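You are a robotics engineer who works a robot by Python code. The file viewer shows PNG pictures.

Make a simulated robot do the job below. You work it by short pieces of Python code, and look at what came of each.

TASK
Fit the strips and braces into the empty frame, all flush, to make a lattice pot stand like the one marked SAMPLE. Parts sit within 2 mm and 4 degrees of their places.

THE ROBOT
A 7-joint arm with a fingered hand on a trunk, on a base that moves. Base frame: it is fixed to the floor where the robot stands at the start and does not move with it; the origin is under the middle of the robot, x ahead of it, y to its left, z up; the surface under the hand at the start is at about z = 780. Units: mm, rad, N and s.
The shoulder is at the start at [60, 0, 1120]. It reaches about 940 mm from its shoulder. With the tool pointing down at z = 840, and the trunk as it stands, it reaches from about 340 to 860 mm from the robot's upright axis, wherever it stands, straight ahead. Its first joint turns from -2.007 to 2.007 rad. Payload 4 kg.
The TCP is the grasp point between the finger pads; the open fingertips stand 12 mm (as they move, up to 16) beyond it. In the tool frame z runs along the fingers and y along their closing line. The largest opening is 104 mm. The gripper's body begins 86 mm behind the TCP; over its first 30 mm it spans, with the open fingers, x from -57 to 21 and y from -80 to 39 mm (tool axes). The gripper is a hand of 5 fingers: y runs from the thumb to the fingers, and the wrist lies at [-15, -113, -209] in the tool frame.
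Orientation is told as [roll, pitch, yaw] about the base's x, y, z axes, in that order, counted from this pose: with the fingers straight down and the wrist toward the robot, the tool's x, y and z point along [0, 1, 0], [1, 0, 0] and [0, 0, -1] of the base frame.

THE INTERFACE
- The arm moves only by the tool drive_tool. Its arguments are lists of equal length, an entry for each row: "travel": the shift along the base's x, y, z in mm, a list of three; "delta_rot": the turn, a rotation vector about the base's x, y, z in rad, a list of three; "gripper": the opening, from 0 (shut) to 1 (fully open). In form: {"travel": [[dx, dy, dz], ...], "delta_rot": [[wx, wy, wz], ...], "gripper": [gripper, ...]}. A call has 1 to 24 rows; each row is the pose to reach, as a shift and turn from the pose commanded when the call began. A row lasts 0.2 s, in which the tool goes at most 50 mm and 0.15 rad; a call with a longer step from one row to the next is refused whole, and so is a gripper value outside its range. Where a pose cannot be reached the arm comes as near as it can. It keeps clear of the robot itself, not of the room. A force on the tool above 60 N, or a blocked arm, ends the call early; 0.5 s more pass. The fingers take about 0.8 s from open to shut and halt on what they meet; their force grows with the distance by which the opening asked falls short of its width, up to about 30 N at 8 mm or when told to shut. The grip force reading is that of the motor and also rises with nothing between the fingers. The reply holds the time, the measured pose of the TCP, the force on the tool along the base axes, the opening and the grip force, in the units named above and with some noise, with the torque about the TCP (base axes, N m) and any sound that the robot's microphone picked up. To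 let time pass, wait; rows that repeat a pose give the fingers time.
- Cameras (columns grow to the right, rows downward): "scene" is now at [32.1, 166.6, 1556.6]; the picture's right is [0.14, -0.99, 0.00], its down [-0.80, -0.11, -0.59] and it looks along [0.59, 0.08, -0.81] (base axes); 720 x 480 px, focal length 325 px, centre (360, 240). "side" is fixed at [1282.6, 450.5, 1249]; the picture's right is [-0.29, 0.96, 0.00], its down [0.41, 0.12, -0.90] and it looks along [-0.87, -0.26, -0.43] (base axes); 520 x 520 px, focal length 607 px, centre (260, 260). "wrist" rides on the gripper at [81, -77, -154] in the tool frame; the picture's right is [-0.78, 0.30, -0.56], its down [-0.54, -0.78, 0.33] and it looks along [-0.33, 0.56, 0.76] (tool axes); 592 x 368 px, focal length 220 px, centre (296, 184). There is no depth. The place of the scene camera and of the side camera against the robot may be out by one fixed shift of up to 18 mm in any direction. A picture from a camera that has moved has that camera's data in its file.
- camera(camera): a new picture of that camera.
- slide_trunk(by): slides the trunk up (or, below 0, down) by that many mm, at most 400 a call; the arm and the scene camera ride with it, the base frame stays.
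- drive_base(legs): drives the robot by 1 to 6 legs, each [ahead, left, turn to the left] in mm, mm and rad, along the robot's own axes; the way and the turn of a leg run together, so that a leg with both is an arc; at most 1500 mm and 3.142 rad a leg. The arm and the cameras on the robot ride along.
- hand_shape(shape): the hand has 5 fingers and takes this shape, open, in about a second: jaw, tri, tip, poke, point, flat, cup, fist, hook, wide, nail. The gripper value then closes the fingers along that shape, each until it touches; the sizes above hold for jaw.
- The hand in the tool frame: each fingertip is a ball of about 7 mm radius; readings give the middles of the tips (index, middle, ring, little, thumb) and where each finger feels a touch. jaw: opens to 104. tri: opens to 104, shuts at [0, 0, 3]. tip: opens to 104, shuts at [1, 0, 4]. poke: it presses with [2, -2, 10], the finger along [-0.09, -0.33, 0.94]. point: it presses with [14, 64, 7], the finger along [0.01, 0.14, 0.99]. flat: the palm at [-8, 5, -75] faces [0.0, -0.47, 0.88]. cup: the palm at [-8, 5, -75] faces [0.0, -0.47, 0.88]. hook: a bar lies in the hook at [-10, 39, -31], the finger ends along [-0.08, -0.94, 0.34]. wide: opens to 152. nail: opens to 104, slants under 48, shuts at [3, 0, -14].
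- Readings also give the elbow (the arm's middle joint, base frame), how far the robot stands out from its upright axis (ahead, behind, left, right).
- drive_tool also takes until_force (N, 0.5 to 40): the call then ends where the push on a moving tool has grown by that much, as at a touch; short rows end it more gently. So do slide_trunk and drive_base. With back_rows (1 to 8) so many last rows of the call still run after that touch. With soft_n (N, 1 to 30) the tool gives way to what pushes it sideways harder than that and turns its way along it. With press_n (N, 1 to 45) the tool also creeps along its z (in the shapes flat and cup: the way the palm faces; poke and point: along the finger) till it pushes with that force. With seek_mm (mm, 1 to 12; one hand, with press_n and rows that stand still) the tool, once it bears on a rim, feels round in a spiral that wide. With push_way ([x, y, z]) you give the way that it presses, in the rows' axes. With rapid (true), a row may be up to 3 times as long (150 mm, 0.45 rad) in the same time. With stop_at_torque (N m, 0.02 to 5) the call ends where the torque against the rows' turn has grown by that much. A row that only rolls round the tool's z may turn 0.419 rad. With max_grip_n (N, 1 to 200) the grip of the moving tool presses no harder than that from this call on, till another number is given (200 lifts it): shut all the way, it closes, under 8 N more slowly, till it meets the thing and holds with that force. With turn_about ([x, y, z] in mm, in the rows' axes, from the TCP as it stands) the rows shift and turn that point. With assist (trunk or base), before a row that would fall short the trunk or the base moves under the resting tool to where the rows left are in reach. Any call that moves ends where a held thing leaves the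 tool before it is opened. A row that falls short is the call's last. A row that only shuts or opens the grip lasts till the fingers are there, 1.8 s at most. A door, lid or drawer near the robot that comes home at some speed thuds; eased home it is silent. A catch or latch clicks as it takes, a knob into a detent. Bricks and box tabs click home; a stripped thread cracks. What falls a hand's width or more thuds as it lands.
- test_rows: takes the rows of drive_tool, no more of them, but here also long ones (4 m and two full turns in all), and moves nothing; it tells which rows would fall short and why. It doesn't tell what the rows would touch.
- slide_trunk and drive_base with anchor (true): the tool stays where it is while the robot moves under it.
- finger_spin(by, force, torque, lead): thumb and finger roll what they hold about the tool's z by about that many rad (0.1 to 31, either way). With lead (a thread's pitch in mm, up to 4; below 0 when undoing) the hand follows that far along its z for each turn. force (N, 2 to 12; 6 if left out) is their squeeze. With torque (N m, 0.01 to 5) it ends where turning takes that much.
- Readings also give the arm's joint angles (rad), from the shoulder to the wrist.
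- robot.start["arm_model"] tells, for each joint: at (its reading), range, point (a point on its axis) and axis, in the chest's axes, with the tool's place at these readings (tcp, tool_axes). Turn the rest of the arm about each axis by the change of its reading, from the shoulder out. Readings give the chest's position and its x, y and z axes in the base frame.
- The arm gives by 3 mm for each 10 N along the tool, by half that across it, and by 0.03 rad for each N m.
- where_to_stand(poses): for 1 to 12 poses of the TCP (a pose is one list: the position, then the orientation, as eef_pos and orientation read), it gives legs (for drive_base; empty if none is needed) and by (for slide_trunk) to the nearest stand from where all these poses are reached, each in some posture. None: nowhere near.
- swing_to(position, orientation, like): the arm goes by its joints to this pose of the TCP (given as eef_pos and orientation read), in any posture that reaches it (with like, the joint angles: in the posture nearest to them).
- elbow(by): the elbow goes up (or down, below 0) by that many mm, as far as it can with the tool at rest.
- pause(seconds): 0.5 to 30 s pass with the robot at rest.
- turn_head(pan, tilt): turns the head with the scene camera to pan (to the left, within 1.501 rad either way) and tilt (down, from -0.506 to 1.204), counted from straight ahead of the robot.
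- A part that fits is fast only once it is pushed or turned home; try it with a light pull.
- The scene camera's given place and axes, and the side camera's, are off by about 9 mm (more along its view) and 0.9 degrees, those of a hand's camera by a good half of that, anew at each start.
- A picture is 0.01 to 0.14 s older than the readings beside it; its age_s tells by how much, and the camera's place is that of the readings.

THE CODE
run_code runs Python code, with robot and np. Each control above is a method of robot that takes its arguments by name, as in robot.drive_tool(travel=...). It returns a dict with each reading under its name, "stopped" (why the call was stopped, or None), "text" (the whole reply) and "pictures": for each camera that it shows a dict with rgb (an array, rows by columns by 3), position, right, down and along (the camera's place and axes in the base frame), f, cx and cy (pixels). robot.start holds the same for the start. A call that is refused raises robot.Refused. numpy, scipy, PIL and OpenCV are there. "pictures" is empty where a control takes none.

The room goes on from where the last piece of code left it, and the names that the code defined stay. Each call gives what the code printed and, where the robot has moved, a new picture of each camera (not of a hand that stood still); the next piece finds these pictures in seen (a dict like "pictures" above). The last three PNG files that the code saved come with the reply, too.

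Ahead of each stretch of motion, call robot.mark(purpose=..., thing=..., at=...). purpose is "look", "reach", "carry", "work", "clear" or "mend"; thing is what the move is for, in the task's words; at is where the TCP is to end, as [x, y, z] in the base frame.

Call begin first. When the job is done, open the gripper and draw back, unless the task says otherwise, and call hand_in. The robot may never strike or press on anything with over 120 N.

Request:
begin()

```text
The code runs in /workdir/runs/start0.
time_s: 0.0
eef_pos: [481.0, 61.1, 1070.1]
orientation: [-0.001, 0.001, 0.0]
wrist_force: [0.0, 0.0, 0.2]
ft_torque: [0.02, -0.02, -0.03]
gripper_width: 103.7
grip_force: 0.1
shape: jaw
fingertips: [[6.4, 58.2, 2.2], [-11.3, 59.1, 4.2], [-27.5, 59.1, 0.2], [-43.8, 56.7, -19.1], [0.1, -59.2, 1.4]]
joint angles: [-0.798, 0.054, -0.675, 2.098, -0.133, 0.363, 0.243]
elbow: [74.6, 11.2, 1469.5]
trunk travel left (down, up): [-700.0, 290.0]
robot x, y, heading: [0.4, -1.0, -0.001]
stands out: [557.0, 276.0, 276.0, 276.0]
chest position: [1.3, -0.3, 1120.8]
chest axes: [[1.0, 0.0, -0.0008], [0.0, 1.0, -0.0008], [0.0008, 0.0008, 1.0]]
head pan, tilt: [0.136, 0.937]
at 0 s; pictures: scene, wrist, side
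```

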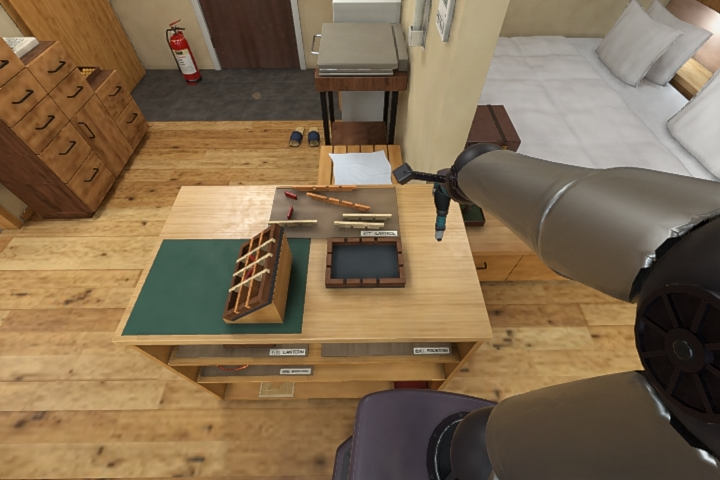

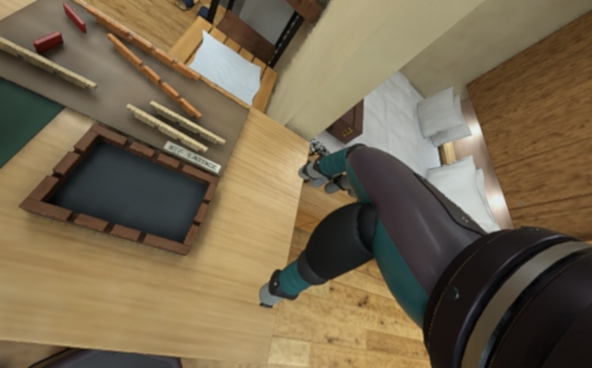

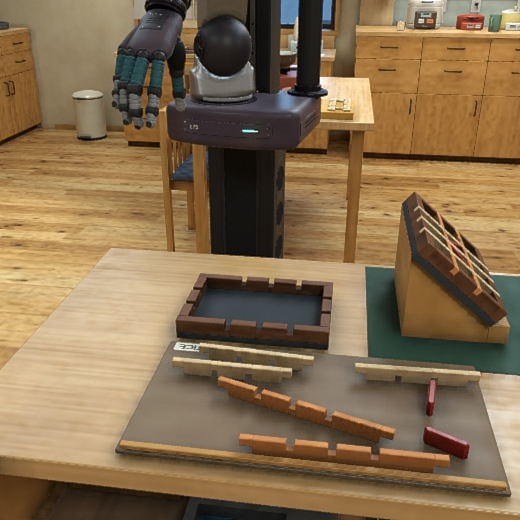

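```python
from PIL import Image
import cv2, json
print(robot.start.keys())
P=robot.start['pictures']
for k,v in P.items():
    print(k,{kk:(vv if kk!='rgb' else vv.shape) for kk,vv in v.items()})
def crop(img,box,s,name):
    im=Image.fromarray(np.asarray(img).astype(np.uint8)).crop(box)
    im=im.resize((int(im.width*s),int(im.height*s)),Image.BICUBIC); im.save(name)
crop(P['scene']['rgb'],(210,170,430,340),6,'a.png')
crop(P['side']['rgb'],(100,180,520,510),3.4,'b.png')
crop(P['wrist']['rgb'],(0,0,280,280),4,'c.png')
print(robot.start['arm_model'])
```

```text
dict_keys(['stopped', 'text', 'time_s', 'eef_pos', 'orientation', 'wrist_force', 'ft_torque', 'gripper_width', 'grip_force', 'shape', 'fingertips', 'joint angles', 'elbow', 'trunk travel left (down, up)', 'robot x, y, heading', 'stands out', 'chest position', 'chest axes', 'head pan, tilt', 'pictures', 'arm_model'])
scene {'position': array([  32.1,  166.6, 1556.6]), 'right': array([ 1.361e-01, -9.907e-01,  7.000e-04]), 'down': array([-0.7985, -0.1101, -0.5919]), 'along': array([ 0.5864,  0.08  , -0.806 ]), 'f': 324.6, 'cx': 360.0, 'cy': 240.0, 'age_s': 0.089, 'rgb': (480, 720, 3)}
wrist {'position': array([ 401.7,  141.9, 1225.4]), 'right': array([ 0.2971, -0.7771,  0.5548]), 'down': array([-0.7777, -0.5341, -0.3316]), 'along': array([ 0.554 , -0.3329, -0.7631]), 'f': 220.2, 'cx': 296.0, 'cy': 184.0, 'age_s': 0.119, 'rgb': (368, 592, 3)}
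side {'position': array([1282.6,  450.5, 1249. ]), 'right': array([-0.2873,  0.9578,  0.    ]), 'down': array([ 0.4109,  0.1233, -0.9033]), 'along': array([-0.8652, -0.2596, -0.429 ]), 'f': 607.2, 'cx': 260.0, 'cy': 260.0, 'age_s': 0.087, 'rgb': (520, 520, 3)}
{'at': [-0.79779, 0.05463, -0.67492, 2.09823, -0.13247, 0.36285, 0.2433], 'range': [[-1.95477, 1.95477], [-0.31416, 2.70526], [-2.56563, 2.56563], [0.03491, 2.6529], [-2.86234, 2.86234], [-2.00713, 2.00713], [-3.00197, 3.00197]], 'point': [[59.2, -0.8, -99.8], [59.1, -0.9, 0.2], [63.0, 3.1, 105.0], [72.2, 12.5, 349.7], [166.1, 22.2, 289.3], [365.5, 42.6, 161.1], [407.7, 42.7, 105.3]], 'axis': [[0.0008, 0.0008, -1.0], [-0.7159, 0.6982, 0.0], [0.0373, 0.0383, 0.9986], [-0.1233, 0.9918, -0.0334], [0.8382, 0.086, -0.5386], [-0.1924, 0.9707, -0.1443], [0.6024, 0.0007, -0.7982]], 'slides': [False, False, False, False, False, False, False], 'tcp': [479.2, 57.8, -48.0], 'tool_axes': [[-0.0001, 1.0, 0.0009], [1.0, 0.0001, 0.0007], [0.0007, 0.0009, -1.0]]}
at 0 s; pictures: a.png, b.png, c.png
```

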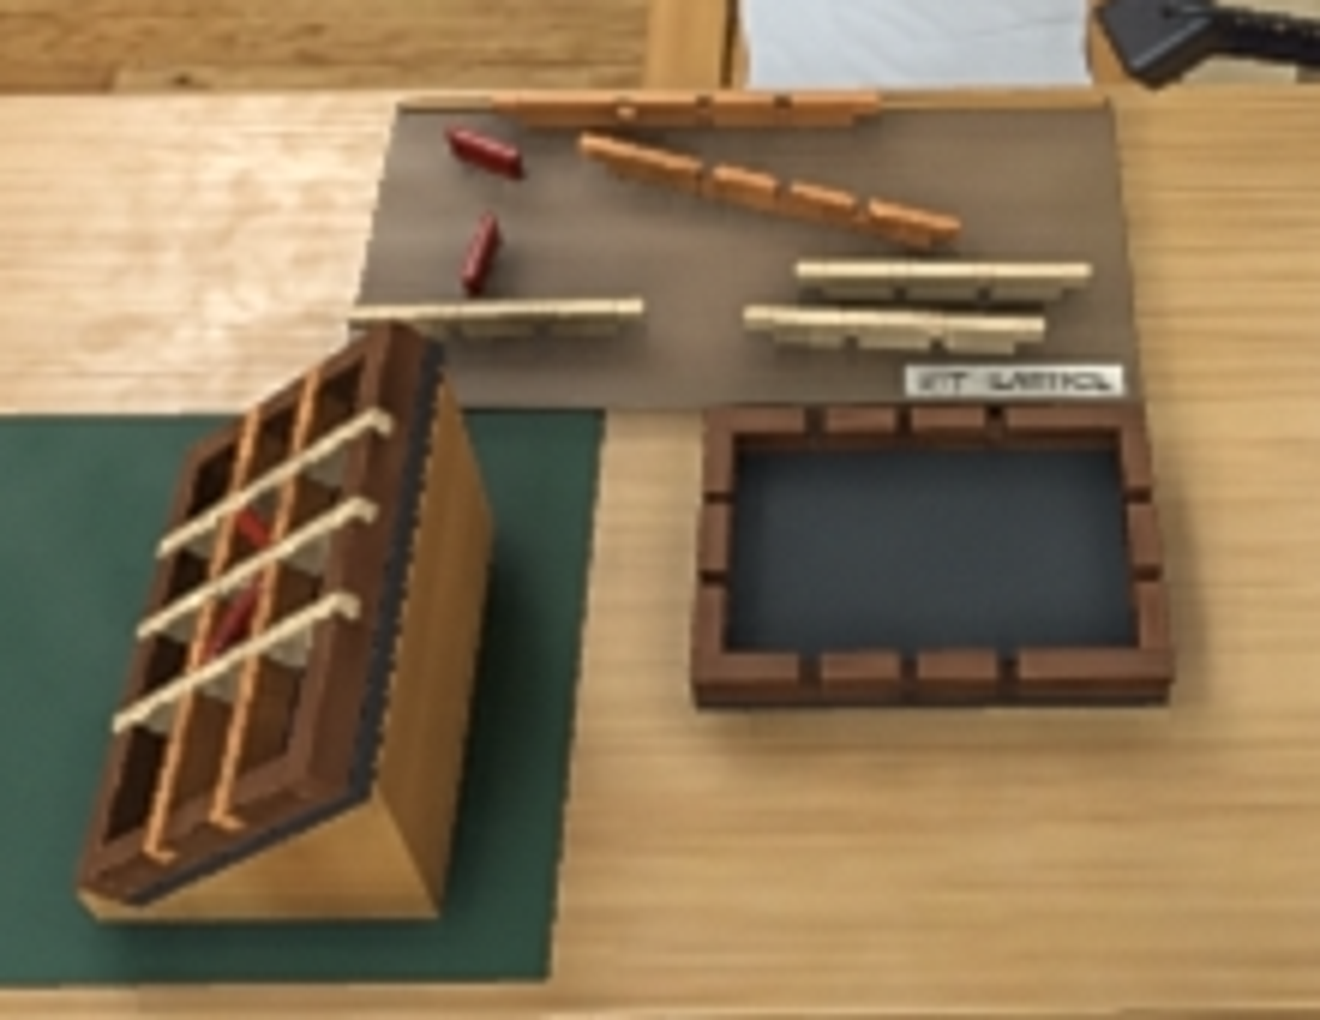

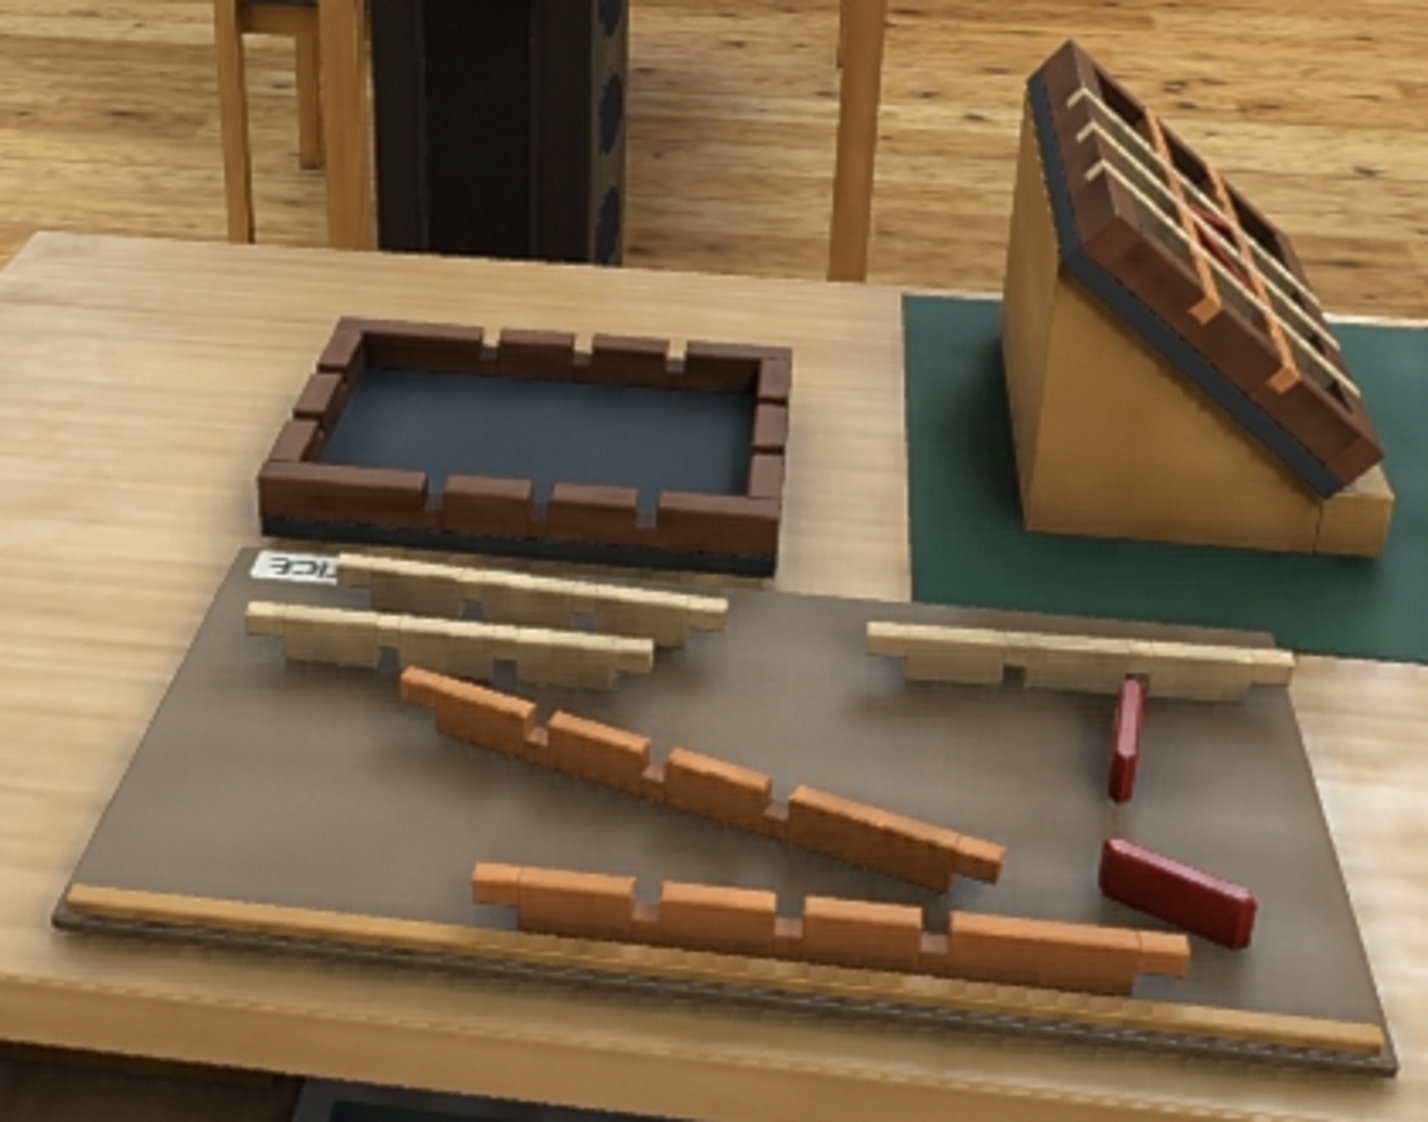

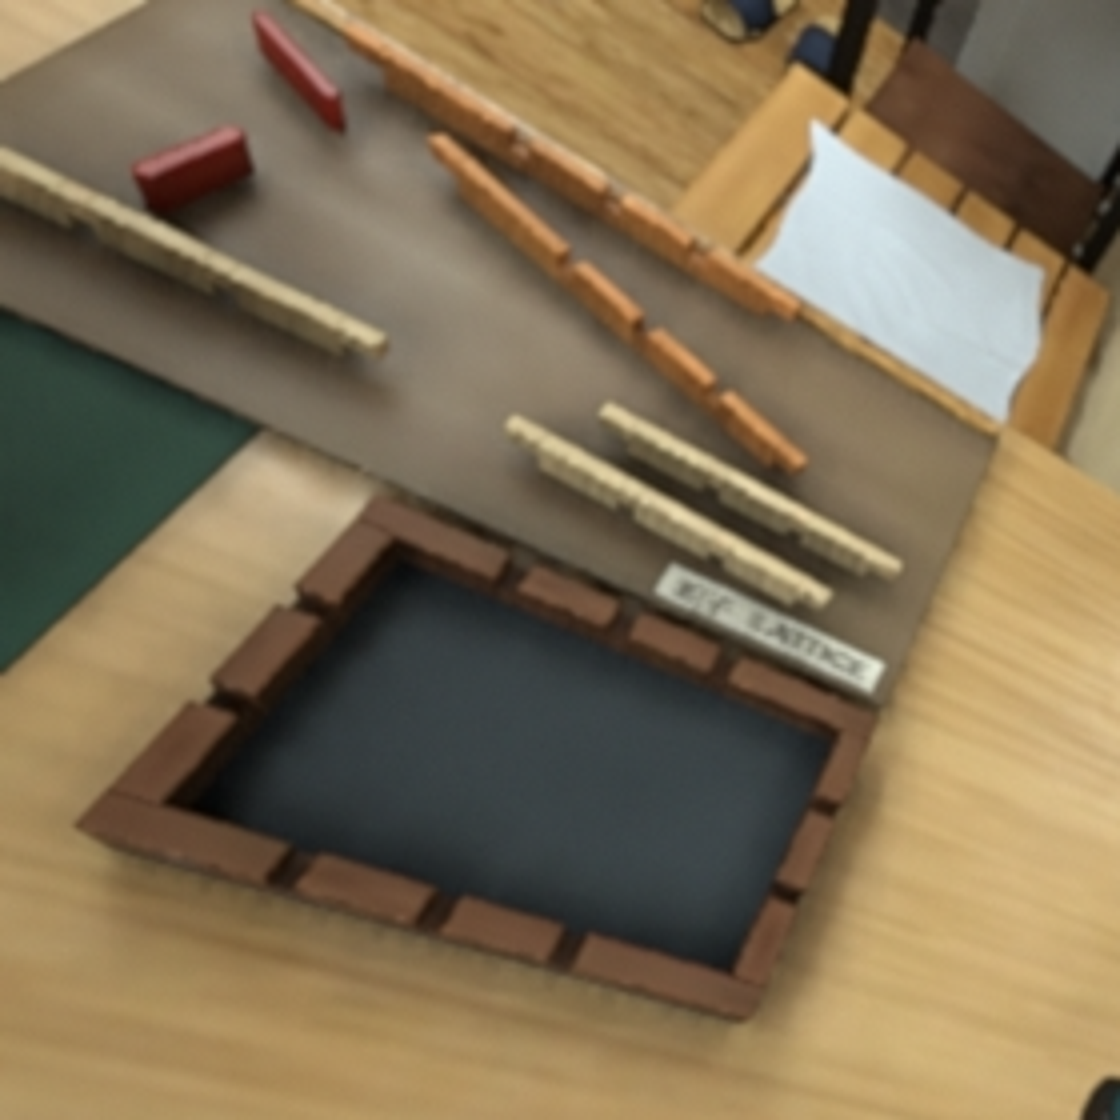

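```python
def grab(cam,n=8):
    acc=None
    for i in range(n):
        r=robot.camera(camera=cam)
        p=r['pictures'][cam]
        a=np.asarray(p['rgb']).astype(float)
        acc=a if acc is None else acc+a
    q=dict(p); q['rgb']=acc/n; q['reading']={k:v for k,v in r.items() if k not in('pictures',)}
    return q
S0={c:grab(c,8) for c in ['scene','side','wrist']}
for c in S0: print(c,{k:v for k,v in S0[c].items() if k not in('rgb','reading')})
print(S0['wrist']['reading']['text'])
def crop(img,box,s,name,gamma=1.0,grid=None):
    a=np.clip(np.asarray(img).astype(np.float32),0,255)
    a=255*(a/255)**gamma
    x0,y0,x1,y1=box
    a=a[y0:y1,x0:x1]
    b=cv2.resize(a,None,fx=s,fy=s,interpolation=cv2.INTER_LANCZOS4)
    b=np.clip(b,0,255).astype(np.uint8).copy()
    if grid:
        for x in range((x0//grid+1)*grid,x1,grid):
            X=int((x-x0)*s); cv2.line(b,(X,0),(X,8),(0,255,255),1); cv2.putText(b,str(x),(X+2,20),cv2.FONT_HERSHEY_SIMPLEX,0.4,(0,255,255),1)
        for y in range((y0//grid+1)*grid,y1,grid):
            Y=int((y-y0)*s); cv2.line(b,(0,Y),(8,Y),(0,255,255),1); cv2.putText(b,str(y),(10,Y+4),cv2.FONT_HERSHEY_SIMPLEX,0.4,(0,255,255),1)
    if name: Image.fromarray(b).save(name)
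    return b
crop(S0['scene']['rgb'],(215,215,305,330),10,'a.png',0.8,10)
crop(S0['side']['rgb'],(390,180,520,350),7,'b.png',0.8,10)
crop(S0['scene']['rgb'],(100,320,500,410),3.5,'c.png',0.8,20)
```

```text
scene {'position': array([  32.1,  166.6, 1556.6]), 'right': array([ 1.361e-01, -9.907e-01,  7.000e-04]), 'down': array([-0.7985, -0.1101, -0.5919]), 'along': array([ 0.5864,  0.08  , -0.806 ]), 'f': 324.6, 'cx': 360.0, 'cy': 240.0, 'age_s': 0.089}
side {'position': array([1282.6,  450.5, 1249. ]), 'right': array([-0.2873,  0.9578,  0.    ]), 'down': array([ 0.4109,  0.1233, -0.9033]), 'along': array([-0.8652, -0.2596, -0.429 ]), 'f': 607.2, 'cx': 260.0, 'cy': 260.0, 'age_s': 0.087}
wrist {'position': array([ 401.7,  141.9, 1225.4]), 'right': array([ 0.2971, -0.7771,  0.5548]), 'down': array([-0.7777, -0.5341, -0.3316]), 'along': array([ 0.554 , -0.3329, -0.7631]), 'f': 220.2, 'cx': 296.0, 'cy': 184.0, 'age_s': 0.119}
taken
at 0 s; pictures: a.png, b.png, c.png
```

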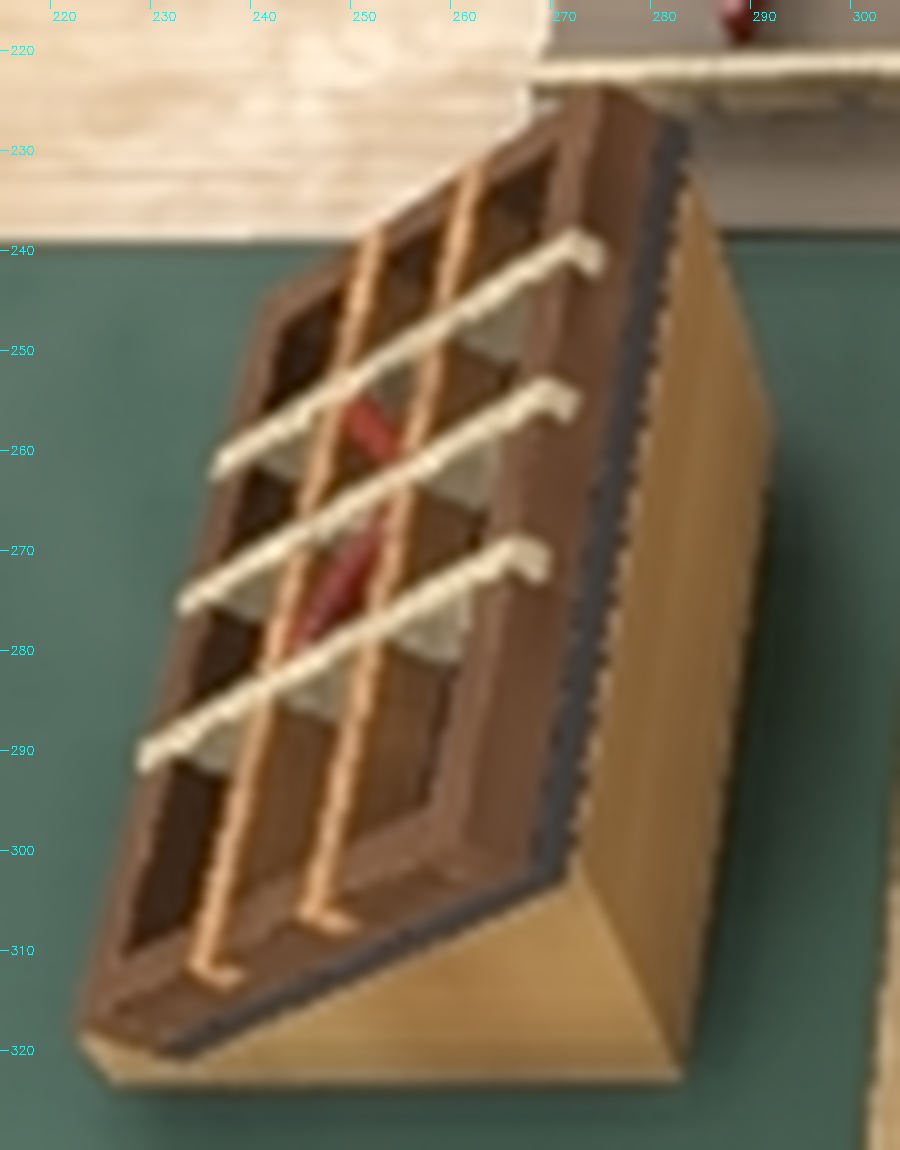

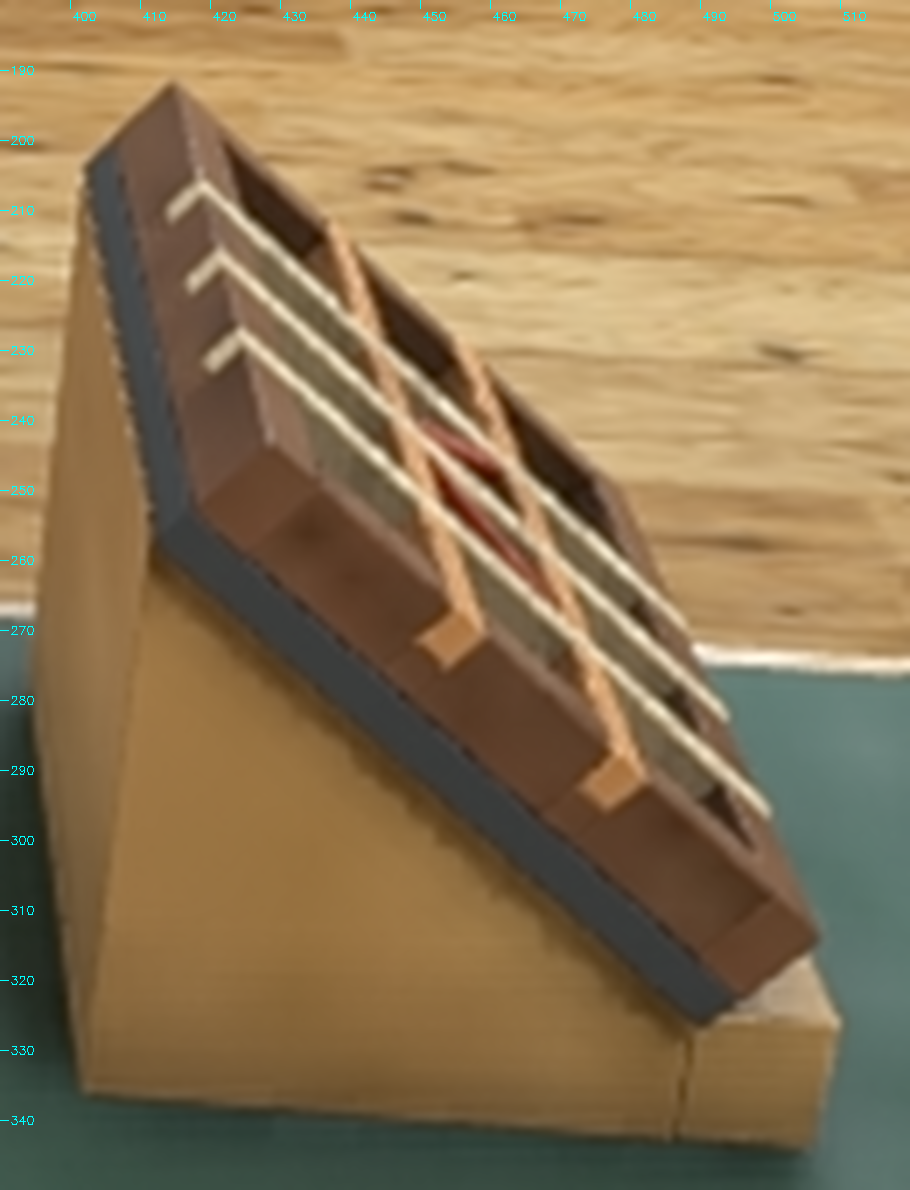

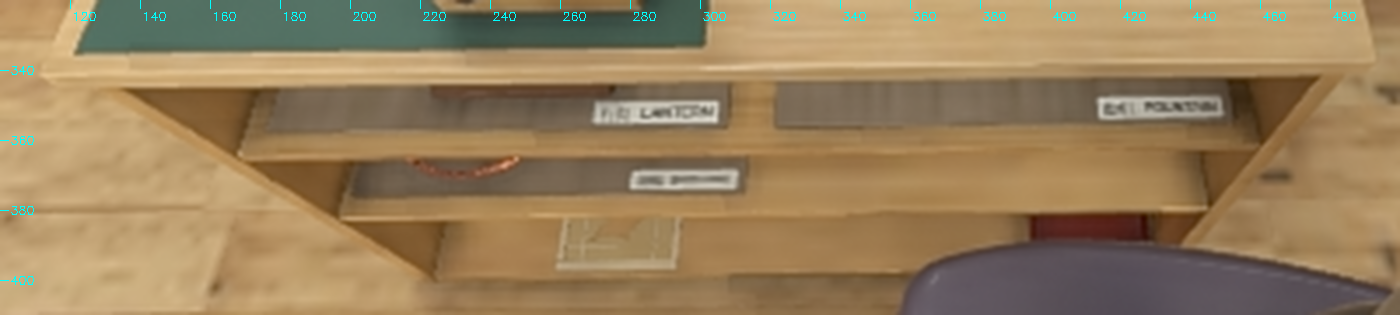

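```python
crop(S0['scene']['rgb'],(318,228,412,296),12,'a.png',0.7,5)
crop(S0['side']['rgb'],(168,265,342,355),8,'b.png',0.7,10)
crop(S0['wrist']['rgb'],(10,115,230,265),6,'c.png',0.7,10)
```

```text
at 0 s; pictures: a.png, b.png, c.png
```

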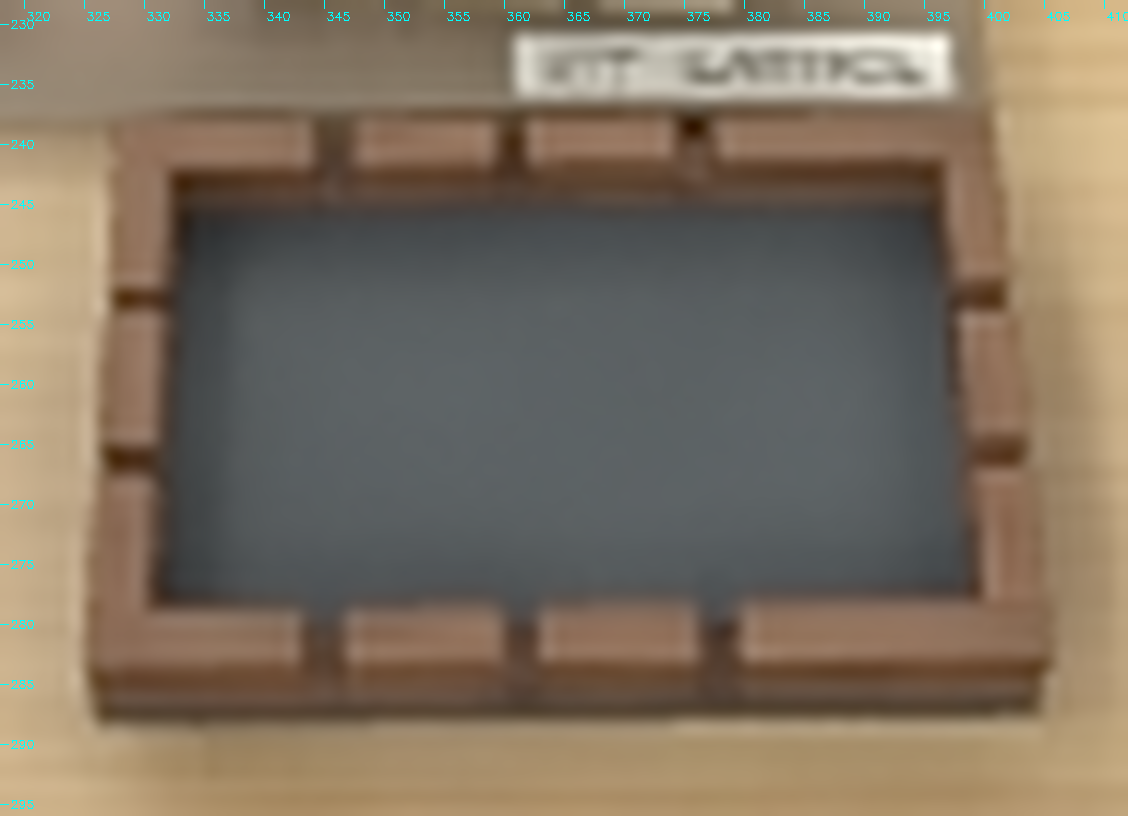

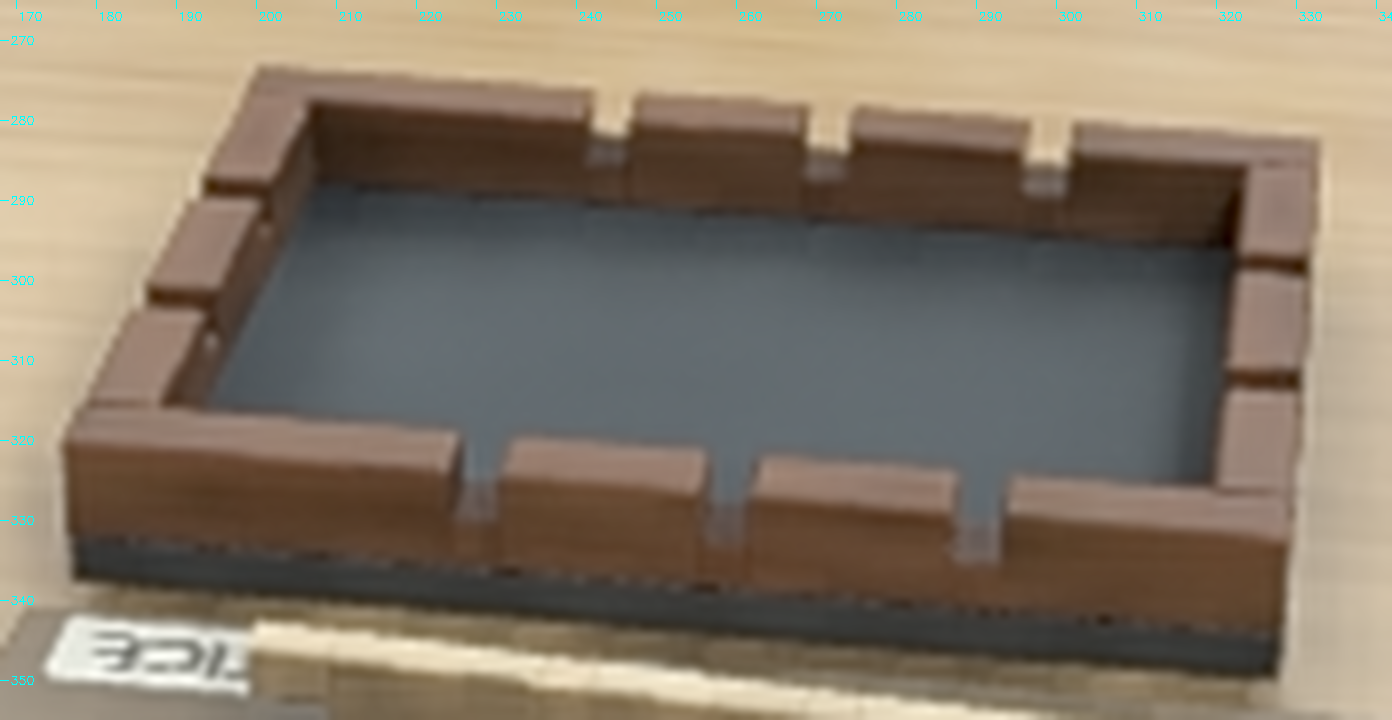

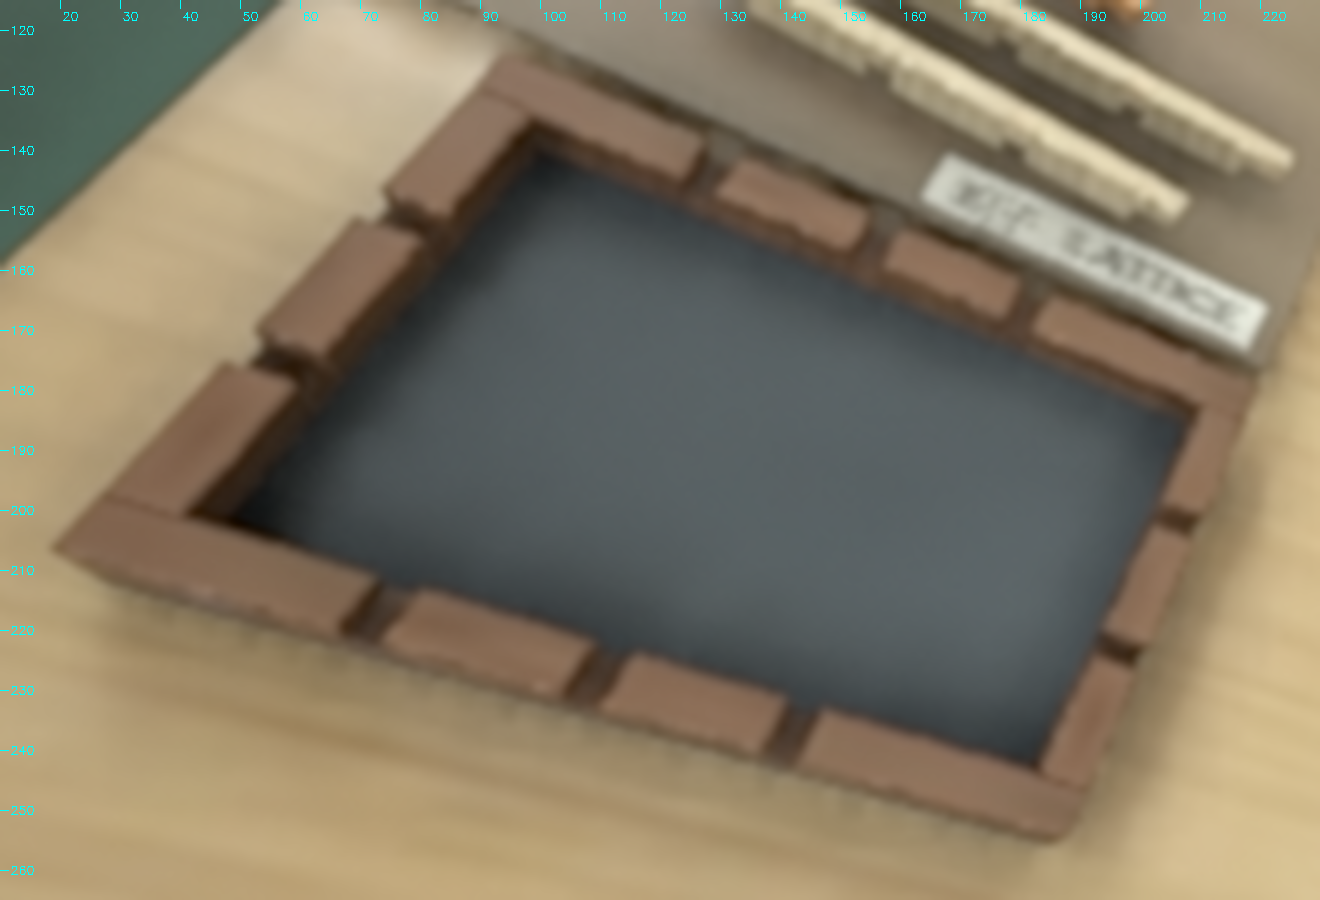

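```python
crop(S0['scene']['rgb'],(262,180,406,242),10,'a.png',0.9,5)
crop(S0['side']['rgb'],(160,335,410,485),6,'b.png',0.9,10)
crop(S0['side']['rgb'],(340,350,520,500),7,'c.png',0.9,10)
```

```text
at 0 s; pictures: a.png, b.png, c.png
```

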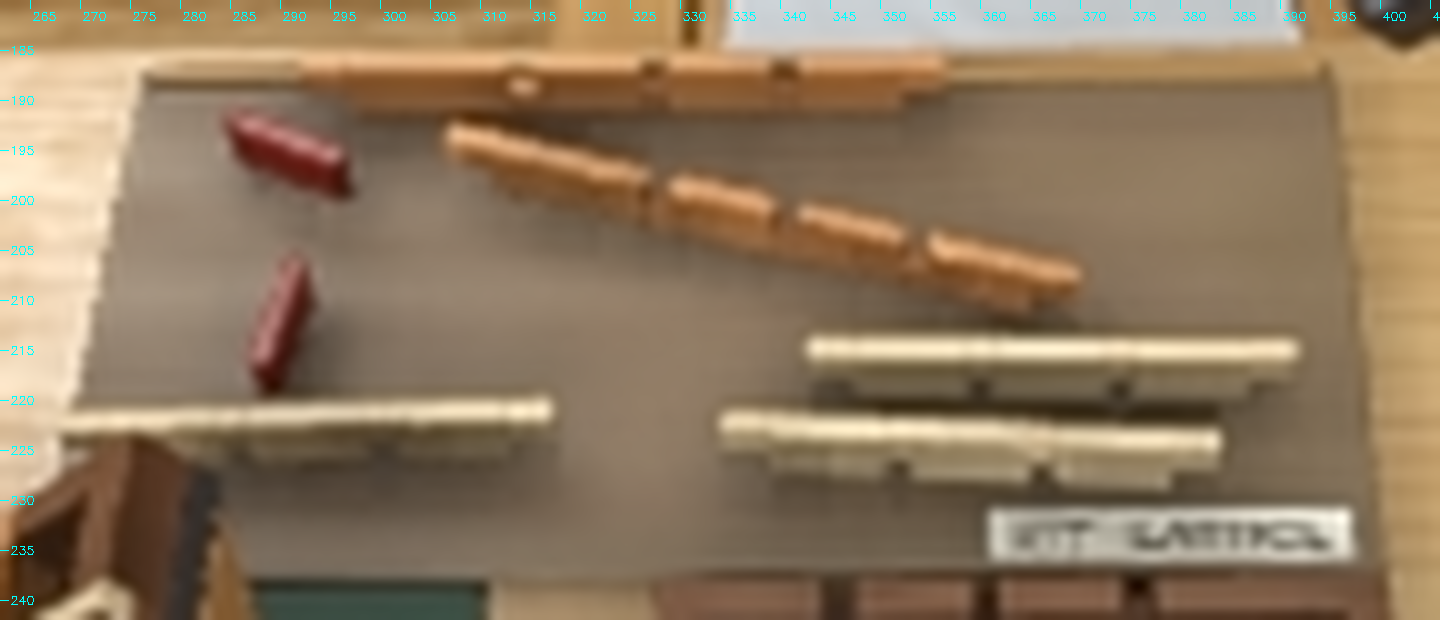

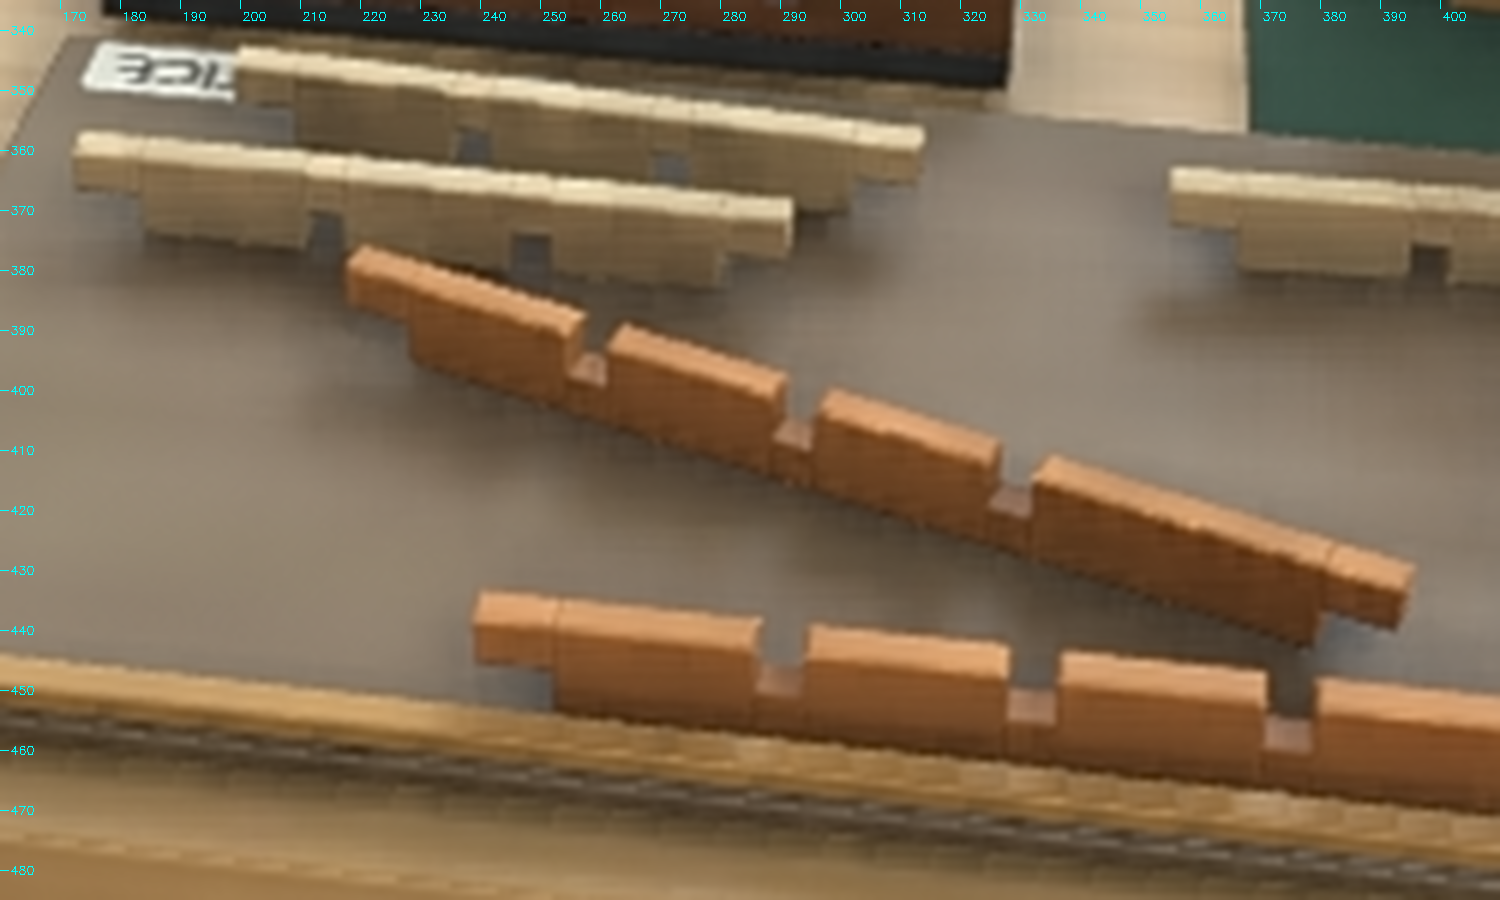

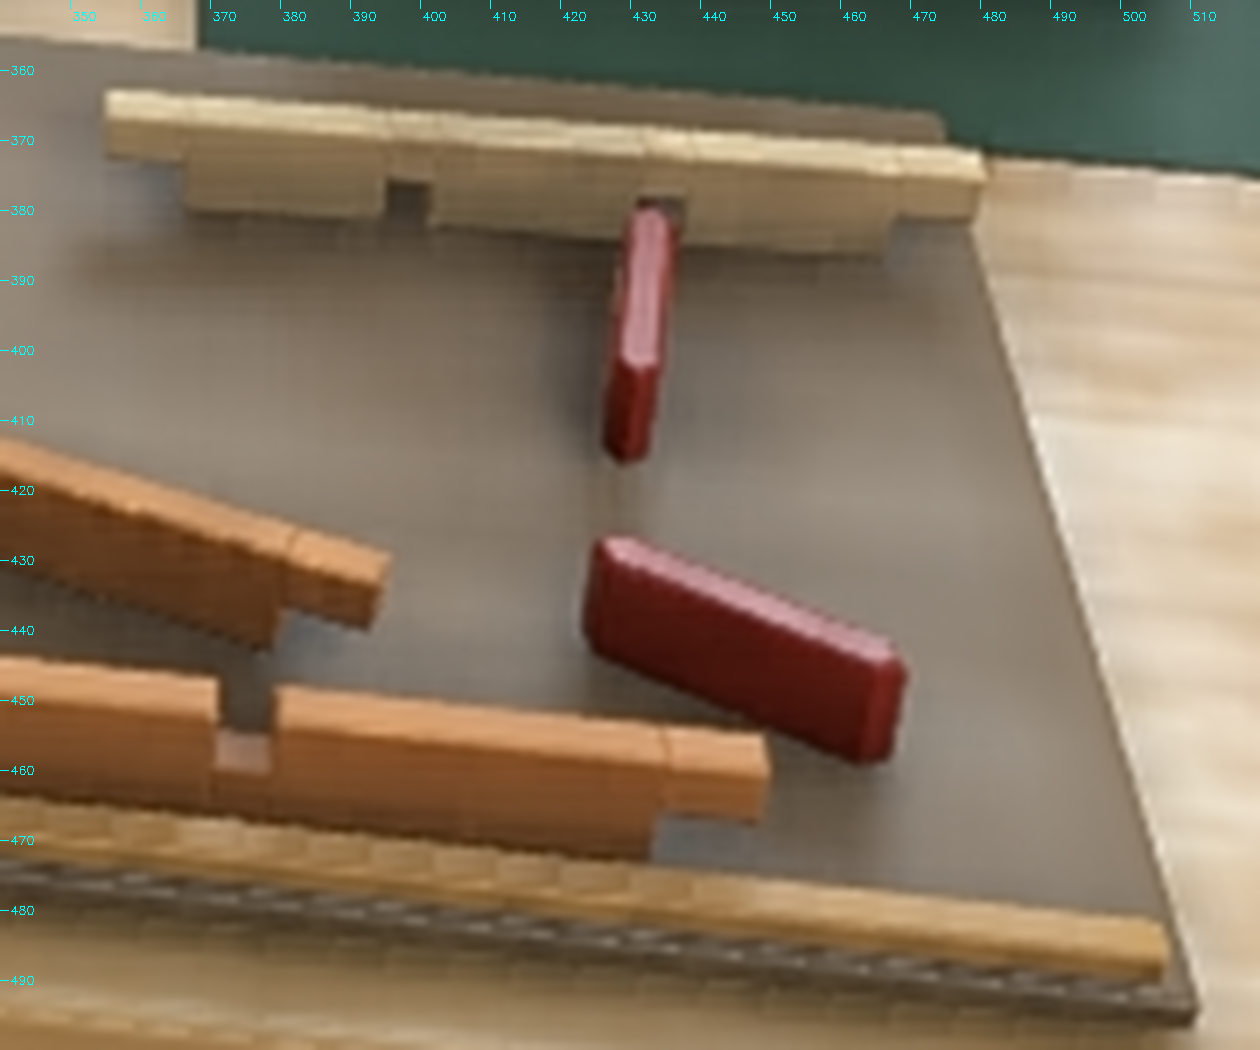

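```python
crop(S0['wrist']['rgb'],(0,0,260,165),5.5,'a.png',0.9,10)
crop(S0['wrist']['rgb'],(230,110,420,330),5,'b.png',0.7,10)
crop(S0['side']['rgb'],(100,0,220,140),7,'c.png',0.7,10)
```

```text
at 0 s; pictures: a.png, b.png, c.png
```

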